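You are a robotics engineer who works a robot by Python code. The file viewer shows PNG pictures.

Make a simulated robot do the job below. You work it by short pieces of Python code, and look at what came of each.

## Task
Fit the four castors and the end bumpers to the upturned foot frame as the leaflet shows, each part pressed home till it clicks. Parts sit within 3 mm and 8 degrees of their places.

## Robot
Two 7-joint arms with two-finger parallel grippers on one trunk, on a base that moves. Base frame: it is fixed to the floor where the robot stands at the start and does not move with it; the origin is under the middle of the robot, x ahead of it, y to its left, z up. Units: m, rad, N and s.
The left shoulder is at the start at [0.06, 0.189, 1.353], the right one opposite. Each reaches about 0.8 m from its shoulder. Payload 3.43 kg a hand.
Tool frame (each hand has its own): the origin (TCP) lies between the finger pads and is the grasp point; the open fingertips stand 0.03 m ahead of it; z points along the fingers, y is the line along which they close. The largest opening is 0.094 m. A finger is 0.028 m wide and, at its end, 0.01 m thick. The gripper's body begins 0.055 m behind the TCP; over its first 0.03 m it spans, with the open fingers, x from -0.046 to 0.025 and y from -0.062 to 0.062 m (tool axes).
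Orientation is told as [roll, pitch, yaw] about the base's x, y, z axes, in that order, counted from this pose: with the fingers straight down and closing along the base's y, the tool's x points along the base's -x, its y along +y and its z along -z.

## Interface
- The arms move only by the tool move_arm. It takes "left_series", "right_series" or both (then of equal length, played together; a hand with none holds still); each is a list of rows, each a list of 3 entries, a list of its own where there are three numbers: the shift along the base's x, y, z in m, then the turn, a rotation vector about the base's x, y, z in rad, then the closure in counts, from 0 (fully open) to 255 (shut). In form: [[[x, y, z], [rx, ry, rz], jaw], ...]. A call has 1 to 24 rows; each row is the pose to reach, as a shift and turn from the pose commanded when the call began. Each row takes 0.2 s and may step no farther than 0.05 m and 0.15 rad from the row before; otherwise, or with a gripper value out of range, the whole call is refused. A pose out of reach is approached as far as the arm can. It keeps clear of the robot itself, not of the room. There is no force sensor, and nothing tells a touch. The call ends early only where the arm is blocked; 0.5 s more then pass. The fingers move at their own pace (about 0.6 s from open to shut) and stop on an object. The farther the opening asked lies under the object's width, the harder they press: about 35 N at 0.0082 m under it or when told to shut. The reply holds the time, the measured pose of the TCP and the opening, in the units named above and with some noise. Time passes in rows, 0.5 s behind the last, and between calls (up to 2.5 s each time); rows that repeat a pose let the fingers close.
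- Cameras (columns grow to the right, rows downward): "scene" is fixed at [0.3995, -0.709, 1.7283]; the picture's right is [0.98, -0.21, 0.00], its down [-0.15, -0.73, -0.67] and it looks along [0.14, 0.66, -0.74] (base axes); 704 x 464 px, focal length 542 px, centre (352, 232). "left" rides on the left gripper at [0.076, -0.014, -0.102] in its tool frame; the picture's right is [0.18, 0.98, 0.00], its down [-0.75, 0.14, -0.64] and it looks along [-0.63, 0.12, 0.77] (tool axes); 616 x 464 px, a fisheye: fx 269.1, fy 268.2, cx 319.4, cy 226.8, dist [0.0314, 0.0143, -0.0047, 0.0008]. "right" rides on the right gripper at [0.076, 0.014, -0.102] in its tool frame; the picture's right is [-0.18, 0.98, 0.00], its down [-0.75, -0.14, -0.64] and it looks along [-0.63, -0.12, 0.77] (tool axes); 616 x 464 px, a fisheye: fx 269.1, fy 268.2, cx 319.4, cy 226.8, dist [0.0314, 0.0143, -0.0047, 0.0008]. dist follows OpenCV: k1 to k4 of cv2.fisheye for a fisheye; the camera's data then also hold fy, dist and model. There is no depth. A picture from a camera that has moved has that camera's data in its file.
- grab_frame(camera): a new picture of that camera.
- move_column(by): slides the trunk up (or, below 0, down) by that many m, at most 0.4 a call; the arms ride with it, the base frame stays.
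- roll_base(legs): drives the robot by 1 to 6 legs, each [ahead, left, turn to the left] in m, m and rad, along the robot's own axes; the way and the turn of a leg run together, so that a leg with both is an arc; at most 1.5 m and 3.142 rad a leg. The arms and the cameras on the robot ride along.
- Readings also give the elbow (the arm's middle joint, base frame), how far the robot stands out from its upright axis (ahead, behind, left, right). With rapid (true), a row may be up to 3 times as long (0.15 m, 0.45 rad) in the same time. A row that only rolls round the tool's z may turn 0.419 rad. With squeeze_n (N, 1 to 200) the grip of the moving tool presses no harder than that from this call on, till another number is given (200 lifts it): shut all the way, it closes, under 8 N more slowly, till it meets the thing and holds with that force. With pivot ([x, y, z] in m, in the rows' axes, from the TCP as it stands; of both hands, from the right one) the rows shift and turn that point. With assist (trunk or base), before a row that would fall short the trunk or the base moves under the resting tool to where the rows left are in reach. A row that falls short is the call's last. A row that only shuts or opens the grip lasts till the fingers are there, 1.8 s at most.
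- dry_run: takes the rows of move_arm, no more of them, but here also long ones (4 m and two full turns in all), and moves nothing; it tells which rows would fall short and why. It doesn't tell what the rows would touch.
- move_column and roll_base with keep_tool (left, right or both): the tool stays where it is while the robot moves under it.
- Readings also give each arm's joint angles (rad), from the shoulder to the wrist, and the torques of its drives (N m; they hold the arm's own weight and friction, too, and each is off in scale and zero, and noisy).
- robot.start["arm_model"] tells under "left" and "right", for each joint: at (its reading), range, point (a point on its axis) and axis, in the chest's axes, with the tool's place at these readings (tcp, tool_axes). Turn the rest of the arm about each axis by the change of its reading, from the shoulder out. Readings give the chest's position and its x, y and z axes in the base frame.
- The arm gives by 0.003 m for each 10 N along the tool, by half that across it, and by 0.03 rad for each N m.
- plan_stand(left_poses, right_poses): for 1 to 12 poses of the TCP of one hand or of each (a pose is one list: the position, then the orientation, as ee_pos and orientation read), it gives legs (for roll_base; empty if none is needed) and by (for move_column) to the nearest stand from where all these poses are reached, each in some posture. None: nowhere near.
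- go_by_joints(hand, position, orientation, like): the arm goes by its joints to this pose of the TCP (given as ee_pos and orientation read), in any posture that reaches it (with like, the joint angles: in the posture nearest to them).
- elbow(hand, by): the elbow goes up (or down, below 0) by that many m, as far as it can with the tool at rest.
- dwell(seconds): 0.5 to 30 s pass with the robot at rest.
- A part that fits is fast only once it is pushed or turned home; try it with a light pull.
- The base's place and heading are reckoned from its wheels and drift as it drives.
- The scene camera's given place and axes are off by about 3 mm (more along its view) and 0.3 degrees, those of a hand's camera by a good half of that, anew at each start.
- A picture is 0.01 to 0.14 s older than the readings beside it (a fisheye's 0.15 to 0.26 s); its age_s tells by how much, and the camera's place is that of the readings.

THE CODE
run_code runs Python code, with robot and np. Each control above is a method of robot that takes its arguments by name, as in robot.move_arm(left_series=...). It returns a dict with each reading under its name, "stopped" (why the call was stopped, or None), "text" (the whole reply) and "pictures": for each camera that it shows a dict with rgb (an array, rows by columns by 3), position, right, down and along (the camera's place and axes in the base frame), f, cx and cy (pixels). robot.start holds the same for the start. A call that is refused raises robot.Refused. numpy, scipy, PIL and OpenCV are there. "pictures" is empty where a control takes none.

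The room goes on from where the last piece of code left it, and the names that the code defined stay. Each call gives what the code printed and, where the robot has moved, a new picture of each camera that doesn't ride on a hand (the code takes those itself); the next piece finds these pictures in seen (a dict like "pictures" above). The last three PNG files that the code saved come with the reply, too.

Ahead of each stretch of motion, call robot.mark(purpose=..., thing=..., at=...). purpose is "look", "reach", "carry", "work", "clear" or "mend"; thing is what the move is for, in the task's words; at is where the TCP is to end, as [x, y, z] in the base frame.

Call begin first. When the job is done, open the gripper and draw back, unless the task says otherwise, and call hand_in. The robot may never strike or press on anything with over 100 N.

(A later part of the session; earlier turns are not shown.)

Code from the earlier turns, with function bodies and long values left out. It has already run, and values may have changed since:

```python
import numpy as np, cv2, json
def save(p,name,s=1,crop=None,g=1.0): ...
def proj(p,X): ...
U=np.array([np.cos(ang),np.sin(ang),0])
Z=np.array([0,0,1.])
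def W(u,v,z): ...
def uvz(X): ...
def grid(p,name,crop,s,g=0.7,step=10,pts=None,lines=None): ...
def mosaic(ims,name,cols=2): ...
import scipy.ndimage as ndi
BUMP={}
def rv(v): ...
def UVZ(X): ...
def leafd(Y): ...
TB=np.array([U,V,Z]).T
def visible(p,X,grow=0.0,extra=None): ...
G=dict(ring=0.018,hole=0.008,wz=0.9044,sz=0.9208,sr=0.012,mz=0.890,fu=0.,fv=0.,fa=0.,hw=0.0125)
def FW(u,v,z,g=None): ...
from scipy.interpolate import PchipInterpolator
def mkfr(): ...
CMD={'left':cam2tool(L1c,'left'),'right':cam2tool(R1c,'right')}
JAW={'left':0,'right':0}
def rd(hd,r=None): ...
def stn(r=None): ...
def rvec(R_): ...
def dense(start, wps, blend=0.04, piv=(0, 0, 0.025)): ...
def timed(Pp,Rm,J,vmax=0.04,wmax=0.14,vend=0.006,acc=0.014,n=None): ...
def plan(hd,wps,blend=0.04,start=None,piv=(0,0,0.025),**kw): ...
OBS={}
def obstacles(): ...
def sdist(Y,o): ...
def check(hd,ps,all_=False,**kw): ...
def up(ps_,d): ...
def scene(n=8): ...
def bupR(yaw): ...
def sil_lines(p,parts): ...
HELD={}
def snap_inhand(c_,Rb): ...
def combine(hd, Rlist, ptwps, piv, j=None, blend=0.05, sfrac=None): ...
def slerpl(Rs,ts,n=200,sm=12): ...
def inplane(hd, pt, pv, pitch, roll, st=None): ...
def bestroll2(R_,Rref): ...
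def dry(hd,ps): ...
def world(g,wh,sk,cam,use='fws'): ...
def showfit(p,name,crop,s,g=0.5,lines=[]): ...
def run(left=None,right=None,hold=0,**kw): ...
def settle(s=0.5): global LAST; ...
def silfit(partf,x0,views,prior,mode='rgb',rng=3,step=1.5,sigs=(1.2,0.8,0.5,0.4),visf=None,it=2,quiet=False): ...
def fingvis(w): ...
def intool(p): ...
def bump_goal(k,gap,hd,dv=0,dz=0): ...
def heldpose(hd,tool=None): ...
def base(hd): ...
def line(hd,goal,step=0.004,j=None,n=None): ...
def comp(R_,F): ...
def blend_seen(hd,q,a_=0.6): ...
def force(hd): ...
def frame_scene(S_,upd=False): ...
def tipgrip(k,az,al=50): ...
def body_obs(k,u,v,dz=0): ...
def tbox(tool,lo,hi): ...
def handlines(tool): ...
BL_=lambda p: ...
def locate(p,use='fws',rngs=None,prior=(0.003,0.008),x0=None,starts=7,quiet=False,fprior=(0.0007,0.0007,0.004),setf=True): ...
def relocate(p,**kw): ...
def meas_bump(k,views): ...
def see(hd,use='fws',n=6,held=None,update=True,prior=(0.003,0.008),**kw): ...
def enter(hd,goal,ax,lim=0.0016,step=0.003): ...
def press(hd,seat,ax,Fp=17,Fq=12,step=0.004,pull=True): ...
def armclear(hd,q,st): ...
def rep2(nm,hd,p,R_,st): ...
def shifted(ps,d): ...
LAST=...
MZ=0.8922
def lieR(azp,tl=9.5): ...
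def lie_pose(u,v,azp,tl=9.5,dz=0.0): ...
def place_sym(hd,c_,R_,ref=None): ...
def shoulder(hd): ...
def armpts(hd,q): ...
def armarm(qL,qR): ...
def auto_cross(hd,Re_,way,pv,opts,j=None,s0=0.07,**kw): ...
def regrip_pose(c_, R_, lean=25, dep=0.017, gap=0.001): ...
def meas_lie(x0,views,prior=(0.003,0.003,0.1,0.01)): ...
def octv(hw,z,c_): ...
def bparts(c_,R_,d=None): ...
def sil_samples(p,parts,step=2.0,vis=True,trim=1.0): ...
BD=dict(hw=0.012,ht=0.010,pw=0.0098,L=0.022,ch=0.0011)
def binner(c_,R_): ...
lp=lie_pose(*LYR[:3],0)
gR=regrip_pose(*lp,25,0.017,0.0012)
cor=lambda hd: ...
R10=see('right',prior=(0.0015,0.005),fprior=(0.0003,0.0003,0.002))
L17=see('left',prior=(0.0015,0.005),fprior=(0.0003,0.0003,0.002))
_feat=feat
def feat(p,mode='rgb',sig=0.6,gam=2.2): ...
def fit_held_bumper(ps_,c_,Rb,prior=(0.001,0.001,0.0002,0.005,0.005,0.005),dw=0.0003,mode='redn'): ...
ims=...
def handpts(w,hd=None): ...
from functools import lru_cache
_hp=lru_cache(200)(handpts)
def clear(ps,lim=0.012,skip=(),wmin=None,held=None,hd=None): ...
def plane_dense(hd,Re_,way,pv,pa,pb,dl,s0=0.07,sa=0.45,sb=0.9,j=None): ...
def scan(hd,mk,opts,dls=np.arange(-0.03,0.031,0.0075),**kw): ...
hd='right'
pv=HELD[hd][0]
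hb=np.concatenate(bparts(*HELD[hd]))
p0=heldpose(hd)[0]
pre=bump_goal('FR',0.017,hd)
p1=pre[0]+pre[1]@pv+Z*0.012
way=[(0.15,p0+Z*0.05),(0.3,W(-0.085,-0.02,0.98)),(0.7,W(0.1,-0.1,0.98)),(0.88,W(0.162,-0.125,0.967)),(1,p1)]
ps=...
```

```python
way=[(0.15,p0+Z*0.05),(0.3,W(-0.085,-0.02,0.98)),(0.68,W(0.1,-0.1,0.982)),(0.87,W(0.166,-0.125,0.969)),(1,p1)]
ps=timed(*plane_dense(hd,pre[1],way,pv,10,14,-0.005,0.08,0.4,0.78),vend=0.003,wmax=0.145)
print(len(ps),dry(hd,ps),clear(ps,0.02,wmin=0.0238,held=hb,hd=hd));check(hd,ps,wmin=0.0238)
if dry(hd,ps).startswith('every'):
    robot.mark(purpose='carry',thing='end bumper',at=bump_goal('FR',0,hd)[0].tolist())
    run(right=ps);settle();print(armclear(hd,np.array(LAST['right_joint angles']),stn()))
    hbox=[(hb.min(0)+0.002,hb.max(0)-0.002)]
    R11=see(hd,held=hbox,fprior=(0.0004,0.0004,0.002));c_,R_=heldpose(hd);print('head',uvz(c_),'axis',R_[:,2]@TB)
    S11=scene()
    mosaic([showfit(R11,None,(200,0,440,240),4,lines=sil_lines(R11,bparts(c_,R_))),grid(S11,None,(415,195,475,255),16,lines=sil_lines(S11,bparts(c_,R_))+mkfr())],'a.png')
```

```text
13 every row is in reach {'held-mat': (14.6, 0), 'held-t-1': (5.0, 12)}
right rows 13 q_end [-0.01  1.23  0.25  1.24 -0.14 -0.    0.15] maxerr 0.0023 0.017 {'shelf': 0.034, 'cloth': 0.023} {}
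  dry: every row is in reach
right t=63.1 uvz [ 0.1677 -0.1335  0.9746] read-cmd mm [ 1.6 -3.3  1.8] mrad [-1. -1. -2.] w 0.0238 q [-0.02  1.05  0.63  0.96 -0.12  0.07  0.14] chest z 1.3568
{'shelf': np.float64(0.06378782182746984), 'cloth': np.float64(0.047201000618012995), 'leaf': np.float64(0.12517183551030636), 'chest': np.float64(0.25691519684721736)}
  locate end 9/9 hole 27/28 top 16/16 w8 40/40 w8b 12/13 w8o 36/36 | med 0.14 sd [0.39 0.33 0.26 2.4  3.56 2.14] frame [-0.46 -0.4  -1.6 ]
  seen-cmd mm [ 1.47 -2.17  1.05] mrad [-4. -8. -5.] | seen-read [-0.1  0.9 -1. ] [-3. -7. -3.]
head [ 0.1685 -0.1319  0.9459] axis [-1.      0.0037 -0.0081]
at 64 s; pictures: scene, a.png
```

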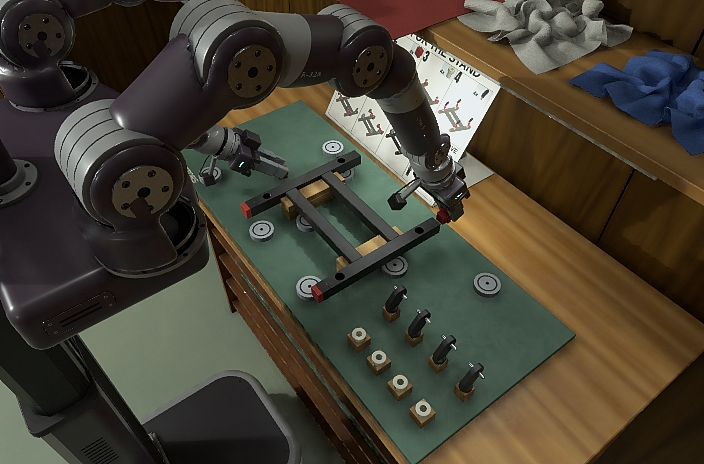

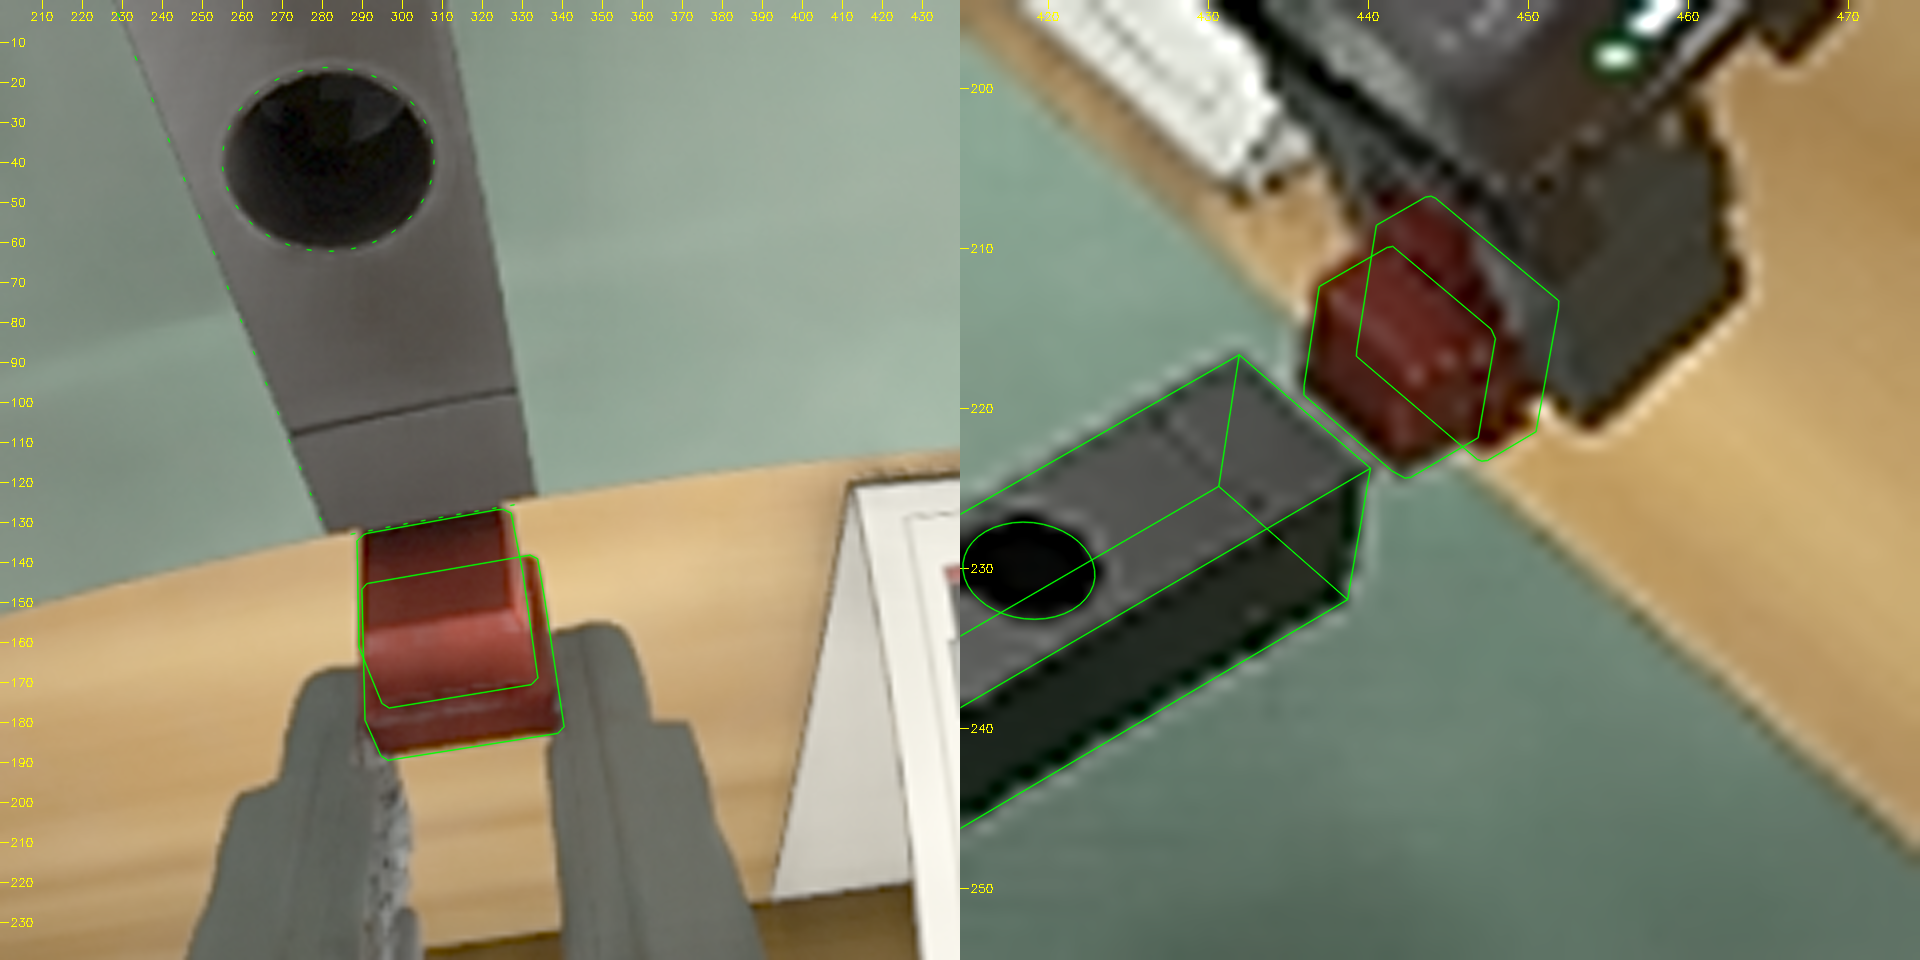

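```python
def edgeok(p,X,T_,tag):
    ok=visible(p,X);isf=np.isin(tag,['top','bot','xtop','xbot']);top=np.isin(tag,['top','xtop'])
    nf=~(isf|np.isin(tag,['hole','end'])|np.array([t.startswith('F_') for t in tag]));ok[nf]&=visible(p,X[nf],0.002)
    q1=proj(p,X);tt=proj(p,X+T_*1e-4)-q1;tt/=np.linalg.norm(tt,axis=1,keepdims=True)
    Y=UVZ(X);oy=uvz(p['position']);side=np.isin(tag,['top','bot'])
    out=np.where(side,np.sign(Y[:,1]-np.sign(Y[:,1])*0.13),np.sign(Y[:,0]-np.sign(Y[:,0])*0.045));facing=np.where(side,oy[1]-Y[:,1],oy[0]-Y[:,0])*out>0
    def sepf(dv):
        d=proj(p,X+dv)-q1;return np.abs(d[:,0]*tt[:,1]-d[:,1]*tt[:,0])
    s1=sepf(-Z[None]*0.024);ok&=~(isf&facing&(s1<3.0)&(s1>0.4))
    ok&=~(top&facing&(sepf(np.cross(T_,Z)*0.024)<3.0))
    return ok
G['fu'],G['fv'],G['fa']=-0.0003,0,0.001
y=frame_scene(S11);G['fu'],G['fv'],G['fa']=y
R11=relocate(R11,fprior=(0.0002,0.0002,0.001));CMD[hd]=R11['tool'];print(uvz(heldpose(hd)[0]),rvec(CMD[hd][1]@rd(hd)[1].T)@TB*1e3)
g1=bump_goal('FR',0.0145,hd)
ps=plan(hd,[up(g1,U*0.0015+Z*0.002),g1],blend=0.01,vmax=0.008,vend=0.001,acc=0.004);print(len(ps),dry(hd,ps))
run(right=ps);settle()
R12=see(hd,held=hbox,update=False,prior=(0.0015,0.005),fprior=(0.0002,0.0002,0.001))
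c_,R_=heldpose(hd,R12['tool']);print('head',uvz(c_),'axis',R_[:,2]@TB,'target',uvz(FW(0.1645,-0.13,0.9329)))
S12=scene()
mosaic([showfit(R12,None,(200,0,440,240),4,lines=sil_lines(R12,bparts(c_,R_))),grid(S12,None,(415,195,475,255),16,lines=sil_lines(S12,bparts(c_,R_))+mkfr())],'a.png')
```

```text
frame by scene (mm,mrad) [-0.43 -0.21  0.87] 625 [0.07 0.06 0.53]
  locate end 10/10 hole 27/28 top 27/30 w8 40/40 w8b 11/12 w8o 36/36 | med 0.17 sd [0.25 0.23 0.24 2.09 2.94 1.46] frame [-0.54 -0.36 -0.37]
[ 0.1688 -0.132   0.9457] [ -4.3683 -10.5323  -5.4769]
3 every row is in reach
right t=64.7 uvz [ 0.1608 -0.1305  0.9576] read-cmd mm [-2.2  0.4 -3.2] mrad [2. 5. 5.] w 0.0238 q [-0.02  1.1   0.6   0.97 -0.05  0.04  0.06] chest z 1.3568
  locate end 5/5 hole 25/28 top 19/19 w8 40/40 w8b 11/13 w8o 36/36 | med 0.12 sd [0.26 0.2  0.24 1.82 2.45 1.36] frame [-0.52 -0.43 -0.79]
  seen-cmd mm [-1.88  0.95 -2.23] mrad [1. 0. 4.] | seen-read [0.4 0.4 0.8] [-1. -7. -4.]
head [ 0.162  -0.1295  0.9307] axis [-1.     -0.0032  0.0002] target [ 0.1639 -0.1306  0.9329]
at 65 s; pictures: scene, a.png
```

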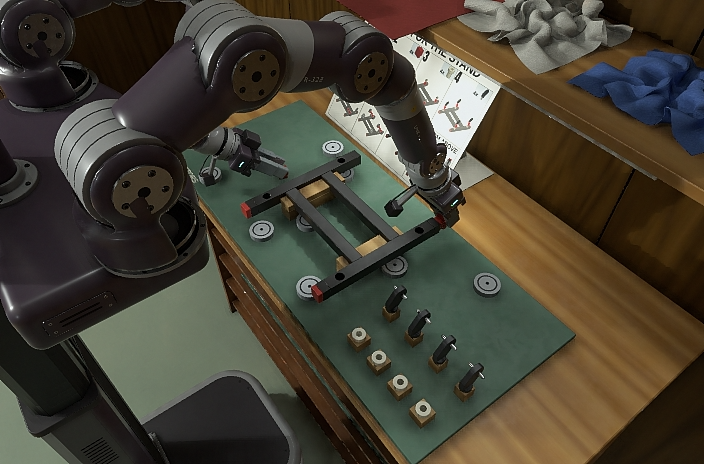

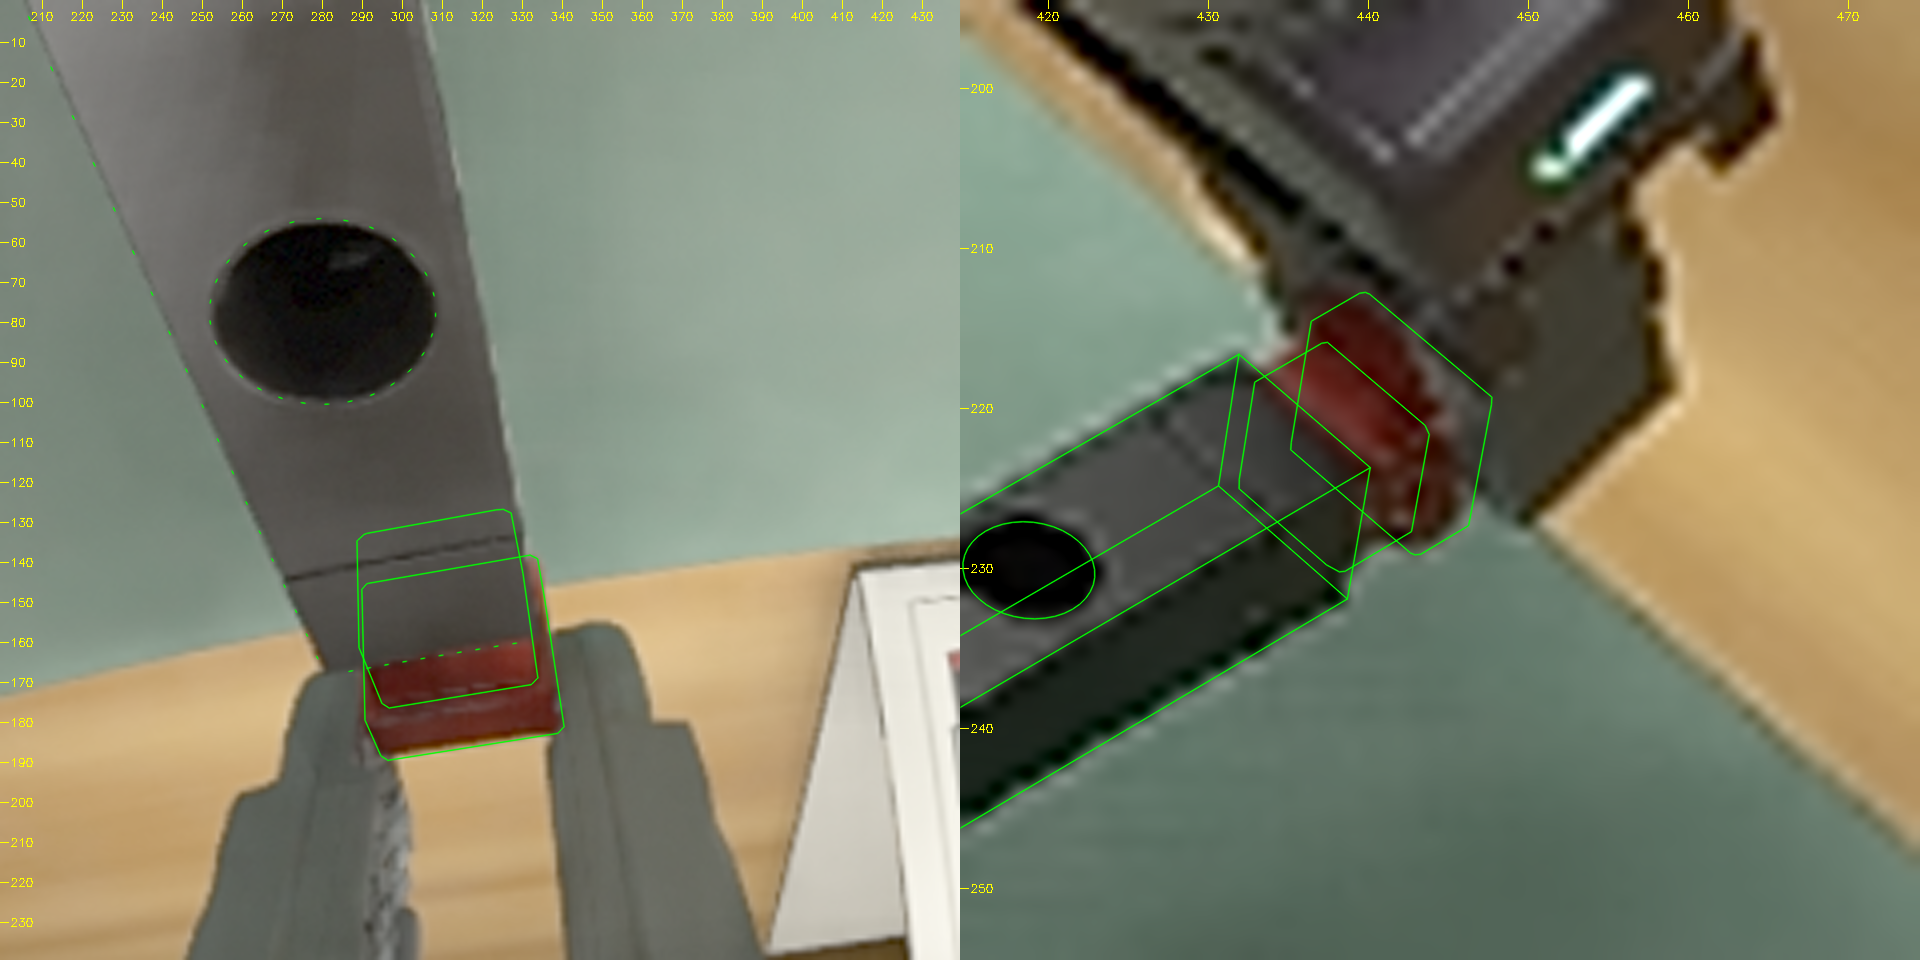

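```python
import inspect
names=[k for k,v in globals().items() if callable(v) and getattr(v,'__module__',None) in (None,'__main__',globals().get('__name__')) and hasattr(v,'__code__')]
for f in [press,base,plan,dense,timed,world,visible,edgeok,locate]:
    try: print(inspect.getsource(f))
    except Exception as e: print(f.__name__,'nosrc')
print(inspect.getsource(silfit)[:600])
c_,R_=heldpose('right');print(uvz(c_),uvz(heldpose('right',R12['tool'])[0]))
```

```text
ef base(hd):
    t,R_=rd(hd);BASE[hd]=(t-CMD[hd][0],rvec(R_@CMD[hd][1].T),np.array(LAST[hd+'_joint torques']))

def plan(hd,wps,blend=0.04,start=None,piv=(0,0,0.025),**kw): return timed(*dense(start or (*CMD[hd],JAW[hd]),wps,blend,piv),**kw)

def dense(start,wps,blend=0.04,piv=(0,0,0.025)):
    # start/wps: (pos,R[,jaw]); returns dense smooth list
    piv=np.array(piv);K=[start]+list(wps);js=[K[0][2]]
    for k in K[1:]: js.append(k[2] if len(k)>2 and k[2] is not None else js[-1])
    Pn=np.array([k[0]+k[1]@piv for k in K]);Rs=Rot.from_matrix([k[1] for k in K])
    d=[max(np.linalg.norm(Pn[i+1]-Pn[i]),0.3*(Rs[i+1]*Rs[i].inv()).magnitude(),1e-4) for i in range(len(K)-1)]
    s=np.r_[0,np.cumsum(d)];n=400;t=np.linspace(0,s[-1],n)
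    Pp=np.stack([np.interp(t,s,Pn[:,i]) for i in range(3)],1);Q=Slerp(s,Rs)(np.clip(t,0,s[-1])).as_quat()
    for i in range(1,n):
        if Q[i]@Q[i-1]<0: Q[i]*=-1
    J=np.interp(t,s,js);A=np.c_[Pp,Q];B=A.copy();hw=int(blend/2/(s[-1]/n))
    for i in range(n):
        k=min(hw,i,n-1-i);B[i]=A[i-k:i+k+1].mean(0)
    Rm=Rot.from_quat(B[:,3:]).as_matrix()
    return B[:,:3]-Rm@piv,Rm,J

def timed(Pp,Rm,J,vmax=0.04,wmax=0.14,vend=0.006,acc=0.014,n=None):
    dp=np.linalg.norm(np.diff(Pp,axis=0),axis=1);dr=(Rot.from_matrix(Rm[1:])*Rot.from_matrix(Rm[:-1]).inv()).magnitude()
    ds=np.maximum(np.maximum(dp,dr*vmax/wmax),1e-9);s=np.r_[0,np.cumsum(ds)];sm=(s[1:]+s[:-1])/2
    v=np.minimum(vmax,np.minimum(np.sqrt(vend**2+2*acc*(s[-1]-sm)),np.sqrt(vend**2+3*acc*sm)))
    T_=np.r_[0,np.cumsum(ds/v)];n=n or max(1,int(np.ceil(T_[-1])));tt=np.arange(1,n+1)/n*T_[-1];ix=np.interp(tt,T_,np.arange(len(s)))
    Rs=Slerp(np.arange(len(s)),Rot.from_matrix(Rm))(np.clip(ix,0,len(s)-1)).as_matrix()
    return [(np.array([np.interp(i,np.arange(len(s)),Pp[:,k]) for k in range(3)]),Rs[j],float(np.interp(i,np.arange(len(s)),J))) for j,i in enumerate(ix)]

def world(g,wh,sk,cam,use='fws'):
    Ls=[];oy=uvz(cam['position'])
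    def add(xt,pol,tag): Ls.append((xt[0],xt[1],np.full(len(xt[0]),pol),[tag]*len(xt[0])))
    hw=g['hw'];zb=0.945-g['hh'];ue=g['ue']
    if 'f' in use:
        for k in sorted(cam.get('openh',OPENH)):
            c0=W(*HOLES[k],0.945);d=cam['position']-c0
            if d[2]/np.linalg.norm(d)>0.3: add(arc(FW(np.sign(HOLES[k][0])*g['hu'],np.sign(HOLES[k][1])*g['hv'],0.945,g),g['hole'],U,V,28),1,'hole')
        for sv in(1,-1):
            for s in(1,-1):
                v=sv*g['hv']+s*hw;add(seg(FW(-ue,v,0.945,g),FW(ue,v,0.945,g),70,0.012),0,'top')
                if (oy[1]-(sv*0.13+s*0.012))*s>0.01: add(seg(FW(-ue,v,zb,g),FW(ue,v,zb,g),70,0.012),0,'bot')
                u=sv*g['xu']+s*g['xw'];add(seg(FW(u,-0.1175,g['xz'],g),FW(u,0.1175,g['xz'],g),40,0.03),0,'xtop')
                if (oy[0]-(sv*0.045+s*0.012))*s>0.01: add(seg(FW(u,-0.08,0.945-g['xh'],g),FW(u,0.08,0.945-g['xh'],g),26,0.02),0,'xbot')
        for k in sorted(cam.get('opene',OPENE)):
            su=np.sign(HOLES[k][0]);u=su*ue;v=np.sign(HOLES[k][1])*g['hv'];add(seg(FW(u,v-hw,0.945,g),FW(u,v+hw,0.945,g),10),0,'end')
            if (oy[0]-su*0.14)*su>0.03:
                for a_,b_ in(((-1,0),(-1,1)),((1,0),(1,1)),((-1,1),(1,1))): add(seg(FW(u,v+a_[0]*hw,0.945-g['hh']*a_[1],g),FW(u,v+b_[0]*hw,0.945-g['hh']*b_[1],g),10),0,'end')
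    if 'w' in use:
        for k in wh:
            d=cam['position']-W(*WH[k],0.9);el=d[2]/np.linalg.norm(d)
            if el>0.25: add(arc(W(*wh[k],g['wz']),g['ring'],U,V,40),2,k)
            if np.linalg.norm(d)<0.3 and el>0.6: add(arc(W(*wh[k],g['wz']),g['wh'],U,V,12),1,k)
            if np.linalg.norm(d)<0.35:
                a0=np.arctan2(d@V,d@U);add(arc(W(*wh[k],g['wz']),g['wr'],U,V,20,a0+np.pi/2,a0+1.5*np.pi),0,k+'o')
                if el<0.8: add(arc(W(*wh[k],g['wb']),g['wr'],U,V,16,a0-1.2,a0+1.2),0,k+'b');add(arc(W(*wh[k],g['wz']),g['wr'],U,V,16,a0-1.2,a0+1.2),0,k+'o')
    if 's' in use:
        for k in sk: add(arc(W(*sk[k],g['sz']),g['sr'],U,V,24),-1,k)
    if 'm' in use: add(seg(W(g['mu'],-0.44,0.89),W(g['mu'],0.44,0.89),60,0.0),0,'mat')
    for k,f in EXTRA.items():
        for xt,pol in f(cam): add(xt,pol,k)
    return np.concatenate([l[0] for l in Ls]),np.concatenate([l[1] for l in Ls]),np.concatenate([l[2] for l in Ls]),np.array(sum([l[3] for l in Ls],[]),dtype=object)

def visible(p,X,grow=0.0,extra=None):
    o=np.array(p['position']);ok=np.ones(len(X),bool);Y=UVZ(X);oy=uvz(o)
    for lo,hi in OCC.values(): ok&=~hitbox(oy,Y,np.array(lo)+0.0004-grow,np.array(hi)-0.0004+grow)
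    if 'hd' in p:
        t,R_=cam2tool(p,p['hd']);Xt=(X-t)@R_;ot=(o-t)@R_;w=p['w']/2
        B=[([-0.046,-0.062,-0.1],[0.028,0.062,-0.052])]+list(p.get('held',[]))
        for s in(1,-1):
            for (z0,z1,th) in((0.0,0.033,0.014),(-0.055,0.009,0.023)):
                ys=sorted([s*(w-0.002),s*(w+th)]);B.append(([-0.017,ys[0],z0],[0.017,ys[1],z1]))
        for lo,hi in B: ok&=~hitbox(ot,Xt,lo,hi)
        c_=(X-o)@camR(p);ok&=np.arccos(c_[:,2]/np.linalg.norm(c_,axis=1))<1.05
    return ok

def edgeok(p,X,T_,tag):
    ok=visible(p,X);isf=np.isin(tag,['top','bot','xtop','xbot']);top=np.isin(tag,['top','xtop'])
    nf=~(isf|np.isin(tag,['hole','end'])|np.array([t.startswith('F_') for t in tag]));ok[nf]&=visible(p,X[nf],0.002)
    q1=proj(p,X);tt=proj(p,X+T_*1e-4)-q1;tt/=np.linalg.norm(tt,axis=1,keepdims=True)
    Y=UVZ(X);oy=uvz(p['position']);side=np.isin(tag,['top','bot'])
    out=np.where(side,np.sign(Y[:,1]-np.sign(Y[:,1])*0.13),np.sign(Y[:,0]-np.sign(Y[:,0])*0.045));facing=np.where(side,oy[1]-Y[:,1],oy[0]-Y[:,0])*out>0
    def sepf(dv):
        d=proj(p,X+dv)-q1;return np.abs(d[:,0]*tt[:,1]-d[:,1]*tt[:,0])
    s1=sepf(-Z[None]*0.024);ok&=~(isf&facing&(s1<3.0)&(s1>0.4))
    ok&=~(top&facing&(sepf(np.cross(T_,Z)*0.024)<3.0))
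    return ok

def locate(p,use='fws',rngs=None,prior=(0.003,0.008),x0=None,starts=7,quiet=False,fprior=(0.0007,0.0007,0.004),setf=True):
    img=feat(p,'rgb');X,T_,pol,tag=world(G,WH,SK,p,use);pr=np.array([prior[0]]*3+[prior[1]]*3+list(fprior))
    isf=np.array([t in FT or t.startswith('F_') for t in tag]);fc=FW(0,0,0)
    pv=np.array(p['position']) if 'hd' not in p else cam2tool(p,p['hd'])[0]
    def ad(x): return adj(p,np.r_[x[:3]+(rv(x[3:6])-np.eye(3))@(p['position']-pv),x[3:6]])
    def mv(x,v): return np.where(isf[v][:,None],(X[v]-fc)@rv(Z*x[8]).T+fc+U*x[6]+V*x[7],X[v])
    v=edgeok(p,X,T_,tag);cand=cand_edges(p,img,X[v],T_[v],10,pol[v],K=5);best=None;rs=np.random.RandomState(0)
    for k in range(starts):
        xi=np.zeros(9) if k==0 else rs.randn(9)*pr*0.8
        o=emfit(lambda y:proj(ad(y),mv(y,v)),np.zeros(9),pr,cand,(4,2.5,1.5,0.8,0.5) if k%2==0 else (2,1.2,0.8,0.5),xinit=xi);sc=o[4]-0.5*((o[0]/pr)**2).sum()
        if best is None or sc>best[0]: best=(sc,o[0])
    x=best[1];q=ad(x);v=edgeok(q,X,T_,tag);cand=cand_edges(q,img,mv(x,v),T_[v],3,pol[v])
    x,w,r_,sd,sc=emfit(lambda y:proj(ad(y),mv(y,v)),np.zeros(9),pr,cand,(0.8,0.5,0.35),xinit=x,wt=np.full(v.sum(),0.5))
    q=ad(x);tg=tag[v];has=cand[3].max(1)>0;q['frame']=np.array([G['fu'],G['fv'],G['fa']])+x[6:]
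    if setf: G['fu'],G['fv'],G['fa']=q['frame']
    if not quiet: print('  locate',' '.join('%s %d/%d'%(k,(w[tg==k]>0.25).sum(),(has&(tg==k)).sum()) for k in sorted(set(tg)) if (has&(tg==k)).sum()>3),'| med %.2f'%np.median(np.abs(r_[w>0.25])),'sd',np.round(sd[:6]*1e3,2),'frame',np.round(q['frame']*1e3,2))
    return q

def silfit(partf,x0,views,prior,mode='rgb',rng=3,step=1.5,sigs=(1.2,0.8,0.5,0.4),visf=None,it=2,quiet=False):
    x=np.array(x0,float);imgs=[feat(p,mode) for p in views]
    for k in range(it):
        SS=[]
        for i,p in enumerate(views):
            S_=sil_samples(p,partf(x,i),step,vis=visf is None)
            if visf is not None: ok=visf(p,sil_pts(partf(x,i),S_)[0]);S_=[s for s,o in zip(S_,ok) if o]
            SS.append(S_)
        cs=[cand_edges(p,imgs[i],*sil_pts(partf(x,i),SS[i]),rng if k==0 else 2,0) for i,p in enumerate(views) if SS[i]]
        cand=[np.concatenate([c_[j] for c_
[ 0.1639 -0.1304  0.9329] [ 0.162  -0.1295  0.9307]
at 65 s; pictures: none, as the robot has not moved
```

```python
print(R12.get('held'))
R13=see('right',held=R12.get('held'),update=False)
c_,Rb=heldpose('right',R13['tool']);print(uvz(c_),np.round(Rb.T@TB,3))
g=bump_goal('FR',0.0145,'right');print(uvz(heldpose('right',g)[0]))
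a=showfit(R13,'a.png',(150,150,470,420),3,lines=[(l,(255,255,0)) for l in sil_lines(R13,bparts(c_,Rb))])
```

```text
[(array([ 0.008 , -0.0095,  0.0104]), array([0.0321, 0.0105, 0.0343]))]
  locate end 5/6 hole 26/28 top 19/19 w8 40/40 w8b 11/13 w8o 36/36 | med 0.13 sd [0.47 0.35 0.24 2.45 3.3  2.37] frame [-0.46 -0.54 -2.37]
  seen-cmd mm [-1.96  0.73 -2.14] mrad [ 2. -2.  4.] | seen-read [0.3 0.2 0.9] [-0. -9. -3.]
[ 0.162  -0.1297  0.9307] [[-0.002 -0.002  1.   ]
 [-0.004  1.     0.002]
 [-1.    -0.004 -0.002]]
[ 0.1637 -0.1309  0.9329]
at 65 s; pictures: a.png
```

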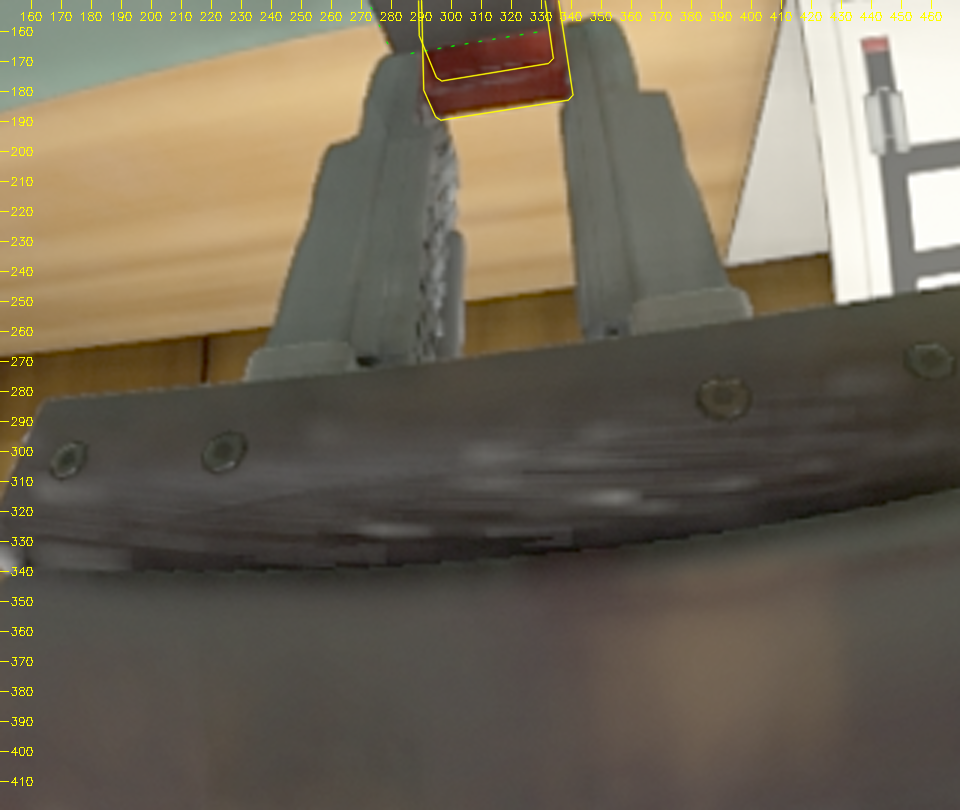

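```python
a=showfit(R13,'a.png',(200,20,420,210),5,lines=[(l,(255,255,0)) for l in sil_lines(R13,bparts(c_,Rb))])
S=scene();print(frame_scene(S));save(S,'b.png',s=2,g=0.7)
```

```text
frame by scene (mm,mrad) [-0.42 -0.19  1.05] 623 [0.07 0.06 0.54]
[-0.0004 -0.0002  0.0011]
at 65 s; pictures: a.png, b.png
```

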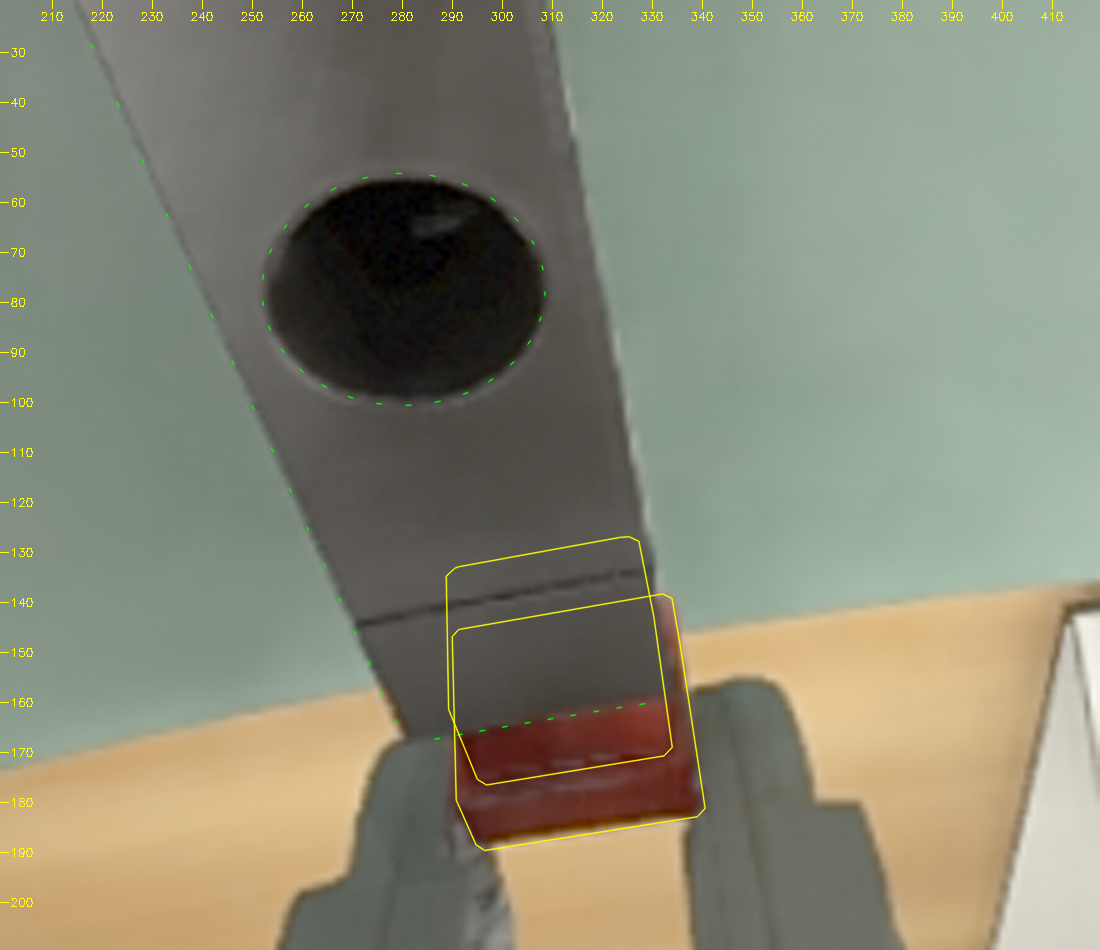

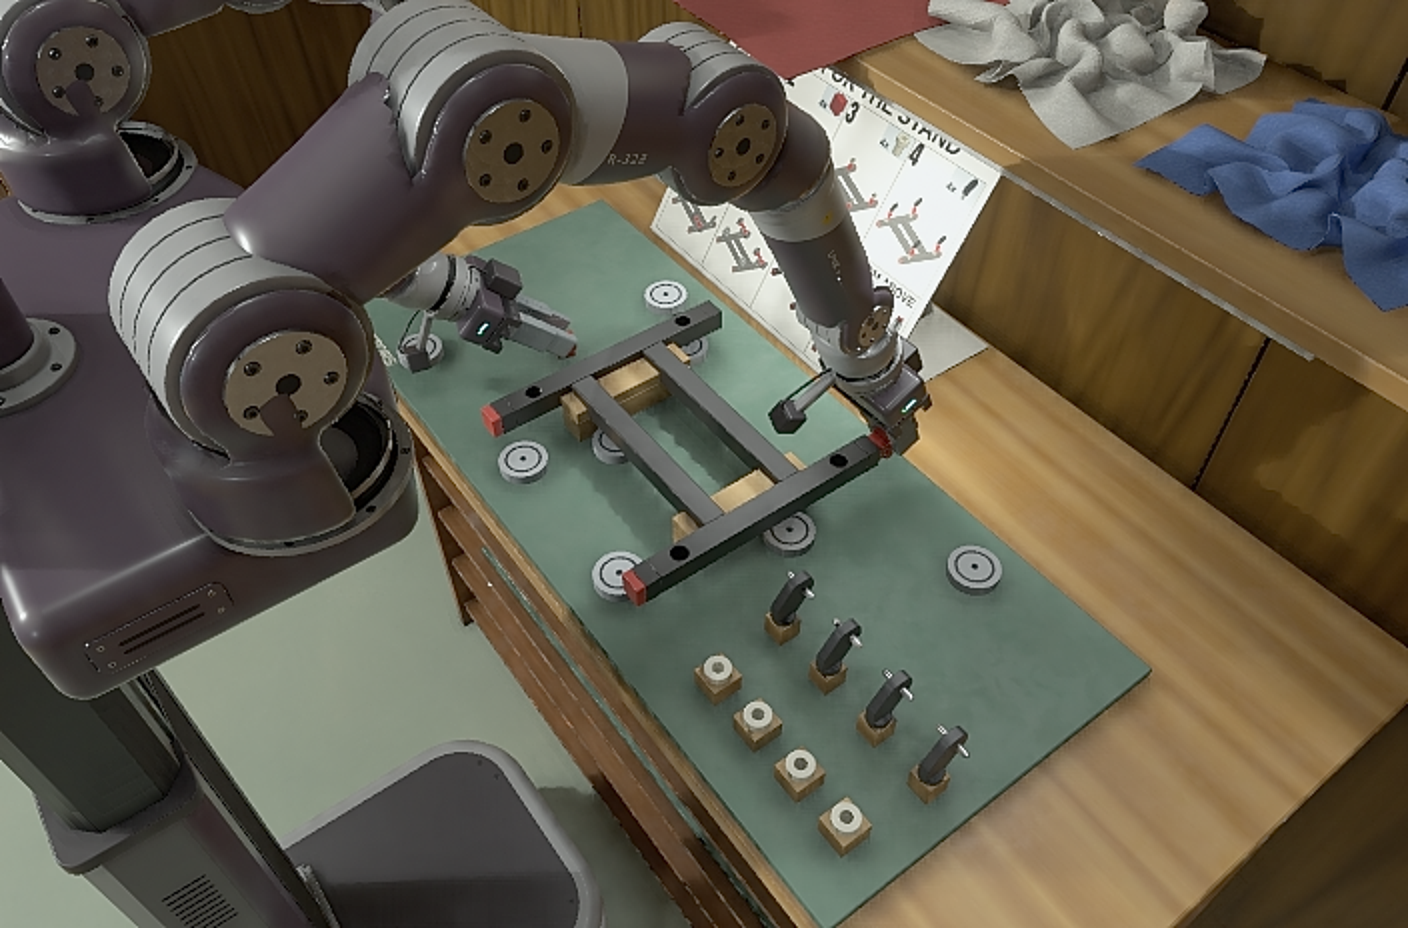

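```python
G['fa']=-0.0005;G['fv']=-0.0004
blend_seen('right',R13,0.85)
g=bump_goal('FR',0.0128,'right')
robot.mark(purpose='carry',thing='end bumper',at=bump_goal('FR',0,'right')[0].tolist())
run(right=line('right',g,0.004));settle()
R14=see('right',held=R12.get('held'),update=False)
c_,Rb=heldpose('right',R14['tool']);print(uvz(c_),np.round(Rb.T@TB,3));print(uvz(heldpose('right',bump_goal('FR',0.0128,'right'))[0]))
```

```text
right t=65.9 uvz [ 0.1602 -0.1316  0.9598] read-cmd mm [-1.2 -0.6 -1. ] mrad [3. 9. 2.] w 0.0238 q [-0.02  1.09  0.61  0.97 -0.07  0.05  0.08] chest z 1.3568
  locate end 9/10 hole 26/28 top 18/18 w8 40/40 w8b 13/13 w8o 36/36 | med 0.14 sd [0.47 0.35 0.21 2.29 3.29 2.45] frame [-0.67 -0.56 -2.77]
  seen-cmd mm [-0.28  0.53 -1.05] mrad [ 3.  1. -2.] | seen-read [1.  1.  0.1] [  0. -10.  -3.]
[ 0.162  -0.1299  0.9319] [[ 0.001 -0.003  1.   ]
 [ 0.002  1.     0.003]
 [-1.     0.002  0.001]]
[ 0.1618 -0.131   0.9329]
at 66 s; pictures: scene
```

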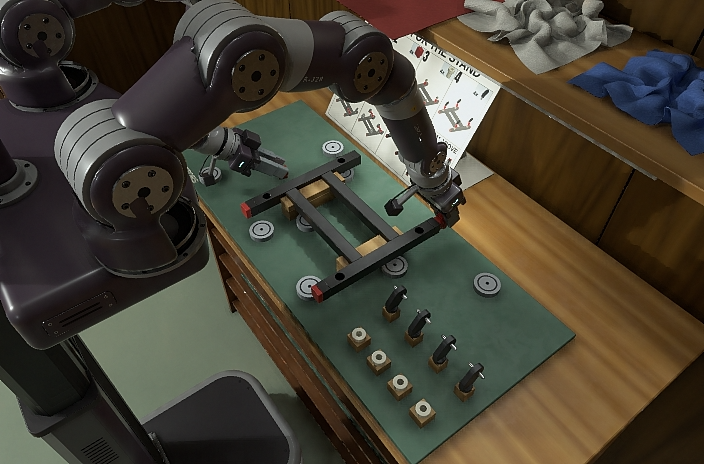

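```python
G['fa']=-0.0012;G['fv']=-0.0005
blend_seen('right',R14,0.9)
hd='right'
robot.mark(purpose='work',thing='end bumper',at=bump_goal('FR',0,'right')[0].tolist())
ok=enter(hd,bump_goal('FR',0.007,hd),-U)
print(ok)
settle();R15=see('right',held=R12.get('held'),update=False)
c_,Rb=heldpose('right',R15['tool']);print(uvz(c_));print(frame_scene(scene()))
```

```text
right t=67.6 uvz [ 0.1571 -0.1307  0.9616] read-cmd mm [1.8 0.5 0.8] mrad [ 3. 11.  2.] w 0.0238 q [-0.02  1.07  0.63  0.98 -0.09  0.04  0.1 ] chest z 1.3568
   defl uvz mm [2.8 1.4 1.1] mrad [ 3.  1. -1.] w 0.0238 dtau [-1.  -0.7 -1.  -0.6 -0.  -0.2  0. ]
   force [1.1 2.  0.5]
False
  locate hole 26/28 top 24/25 w8 40/40 w8b 13/15 w8o 36/36 | med 0.12 sd [0.46 0.36 0.31 2.98 3.45 2.25] frame [-0.73 -0.67 -2.11]
  seen-cmd mm [ 0.6  -0.29 -1.02] mrad [ 1.  3. -1.] | seen-read [-1.2 -0.7 -1.8] [-2. -8. -3.]
[ 0.1568 -0.131   0.9319]
  frame by scene (mm,mrad) [-0.49 -0.22  0.38] 607 [0.07 0.06 0.55]
[-0.0005 -0.0002  0.0004]
at 68 s; pictures: scene
```

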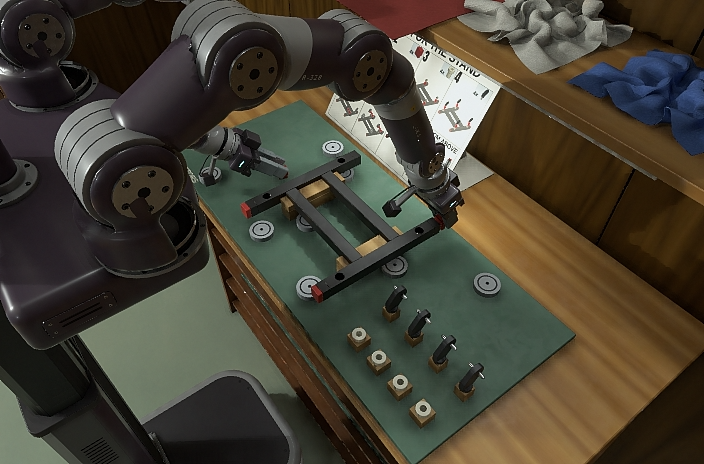

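```python
blend_seen('right',R15,0.5);base(hd)
res=press(hd,bump_goal('FR',0,hd),-U,Fp=17,Fq=18,pull=False)
settle();R16=see('right',held=R12.get('held'),update=False,fprior=(0.002,0.001,0.005))
c_,Rb=heldpose('right',R16['tool']);print(uvz(c_));S=scene();print(frame_scene(S));print(force(hd))
grid(S,'b.png',(400,190,480,250),10);grid(R16,'a.png',(200,60,420,210),4);
```

```text
right t=69.3 uvz [ 0.1482 -0.1312  0.9622] read-cmd mm [3.1 0.2 0.5] mrad [ 5. -2.  5.] w 0.0238 q [-0.02  1.    0.74  0.96 -0.14  0.01  0.16] chest z 1.3577
   defl uvz mm [ 1.6 -0.3 -0.9] mrad [  2. -12.   2.] w 0.0238 dtau [-0.7  2.4  3.1  3.2  0.1  2.4  0.1]
   pressed: force [-9.5  1.1  3.4] short of seat mm -1.4
  locate end 5/8 hole 27/28 top 21/21 w8 40/40 w8b 13/13 w8o 36/36 | med 0.14 sd [0.66 0.4  0.27 2.65 3.45 3.57] frame [-0.45 -0.84 -2.31]
  seen-cmd mm [ 4.62 -0.13 -1.82] mrad [-3. -4.  5.] | seen-read [ 1.3 -0.3 -2.3] [-7. -2. -0.]
[ 0.1507 -0.1312  0.932 ]
  frame by scene (mm,mrad) [-0.43  0.02  2.75] 614 [0.07 0.06 0.55]
[-0.0004  0.      0.0028]
[-9.3915  1.4294  3.5891]
at 70 s; pictures: scene, b.png, a.png
```

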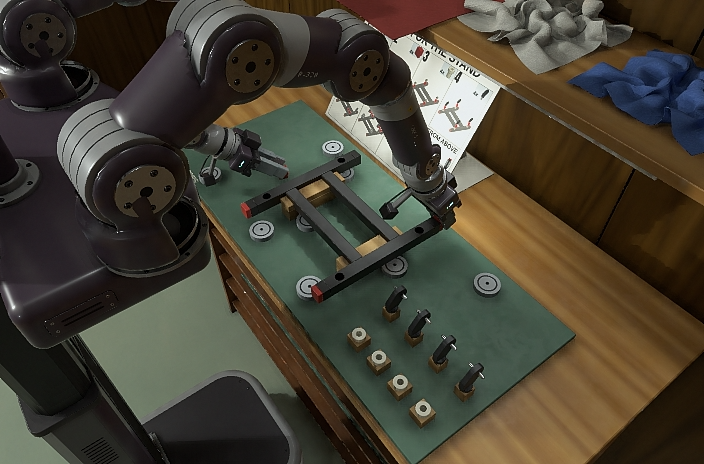

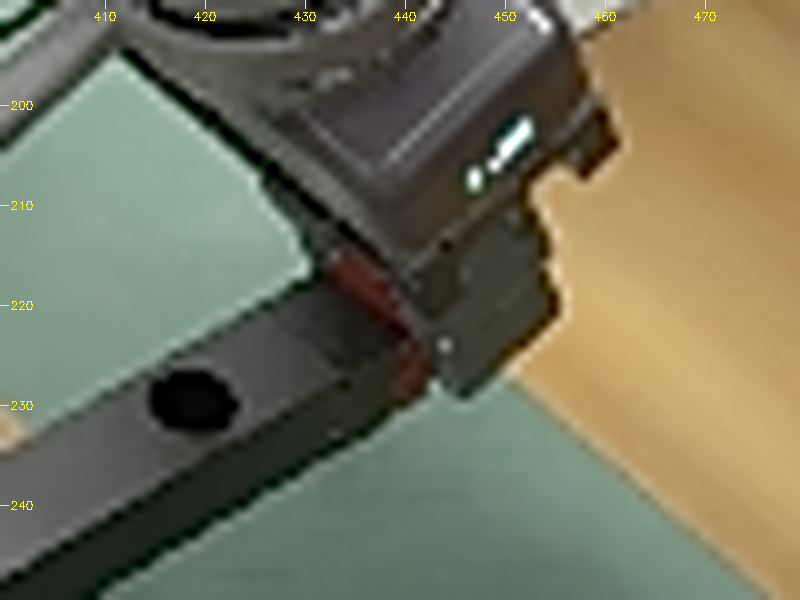

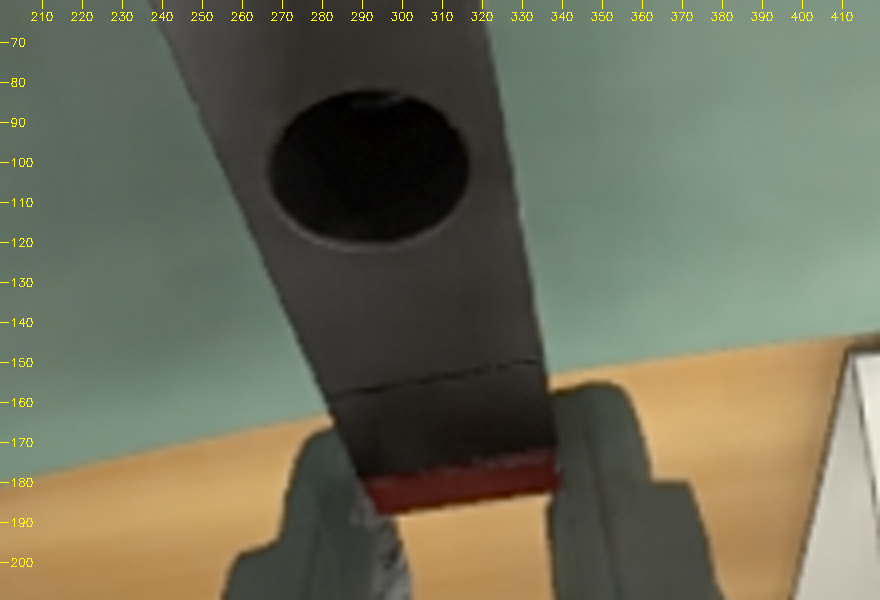

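```python
run(right=line(hd,up(CMD[hd],-U*0.0016),0.004));print(force(hd));settle()
R16b=see('right',held=R12.get('held'),update=False,fprior=(0.002,0.001,0.005))
c_,Rb=heldpose('right',R16b['tool']);print(uvz(c_));print(frame_scene(scene()));ta=rd(hd)[0]
print(uvz(heldpose('right')[0]))
a=grid(R16b,None,(260,130,360,200),7,lines=[(l,(255,255,0)) for l in sil_lines(R16b,bparts(c_,Rb))]);b_=grid(R16,None,(260,130,360,200),7);mosaic([a,b_],'a.png')
```

```text
right t=70.1 uvz [ 0.1482 -0.1312  0.9623] read-cmd mm [4.7 0.2 0.6] mrad [ 3. -2.  4.] w 0.0238 q [-0.02  1.    0.76  0.94 -0.15  0.01  0.16] chest z 1.3576
[-10.161    0.9335   4.7803]
  locate end 6/8 hole 27/28 top 37/39 w8 40/40 w8b 12/12 w8o 36/36 | med 0.15 sd [0.65 0.37 0.21 2.46 2.71 3.45] frame [-0.82 -0.87 -2.55]
  seen-cmd mm [ 6.25 -0.32 -2.07] mrad [-5. -7.  5.] | seen-read [ 1.3 -0.6 -3. ] [-10.  -6.   0.]
[ 0.1507 -0.1314  0.9317]
  frame by scene (mm,mrad) [-0.43  0.08  3.49] 602 [0.07 0.06 0.56]
[-0.0004  0.0001  0.0035]
[ 0.1444 -0.131   0.9339]
at 71 s; pictures: scene, a.png
```

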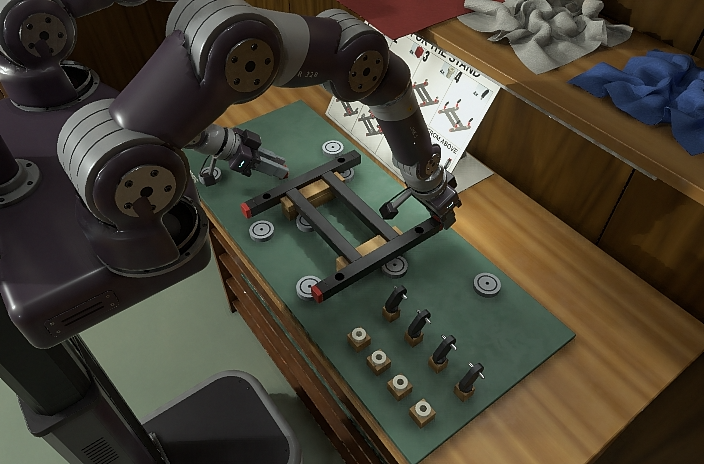

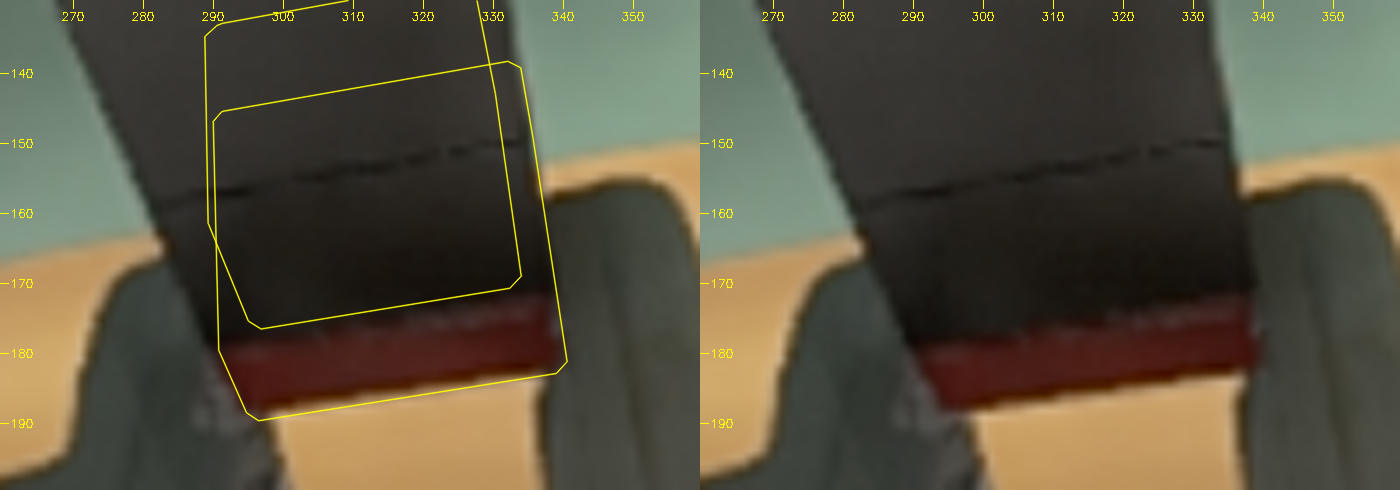

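```python
run(right=line(hd,up(CMD[hd],U*0.0105-Z*0.001),0.006));print(force(hd));settle()
R17=see('right',held=R12.get('held'),update=False,fprior=(0.002,0.001,0.005))
c_,Rb=heldpose('right',R17['tool']);print(uvz(c_));print(frame_scene(scene()));print(uvz(heldpose('right')[0]),(rd(hd)[0]-ta)@TB)
a=grid(R17,None,(260,130,360,200),7);b_=grid(R16b,None,(260,130,360,200),7);mosaic([a,b_],'a.png')
```

```text
right t=71.2 uvz [ 0.1512 -0.1305  0.9605] read-cmd mm [-2.8  0.9 -0.2] mrad [ 4. 13.  6.] w 0.0238 q [-0.02  1.04  0.69  0.96 -0.1   0.04  0.12] chest z 1.3574
[ 2.4288  2.6599 -0.6374]
  locate hole 28/28 top 27/27 w8 40/40 w8b 13/15 w8o 36/36 | med 0.12 sd [0.68 0.39 0.33 3.23 3.24 3.52] frame [ 0.3  -0.07 -0.18]
  seen-cmd mm [-2.99  0.99 -1.06] mrad [2. 3. 3.] | seen-read [-0.1 -0.  -0.8] [-2. -8. -4.]
[ 0.1519 -0.13    0.9318]
  frame by scene (mm,mrad) [0.04 0.25 5.47] 613 [0.07 0.06 0.55]
[0.     0.0003 0.0055]
[ 0.1549 -0.131   0.9329] [ 0.0029  0.0006 -0.0021]
at 72 s; pictures: scene, a.png
```

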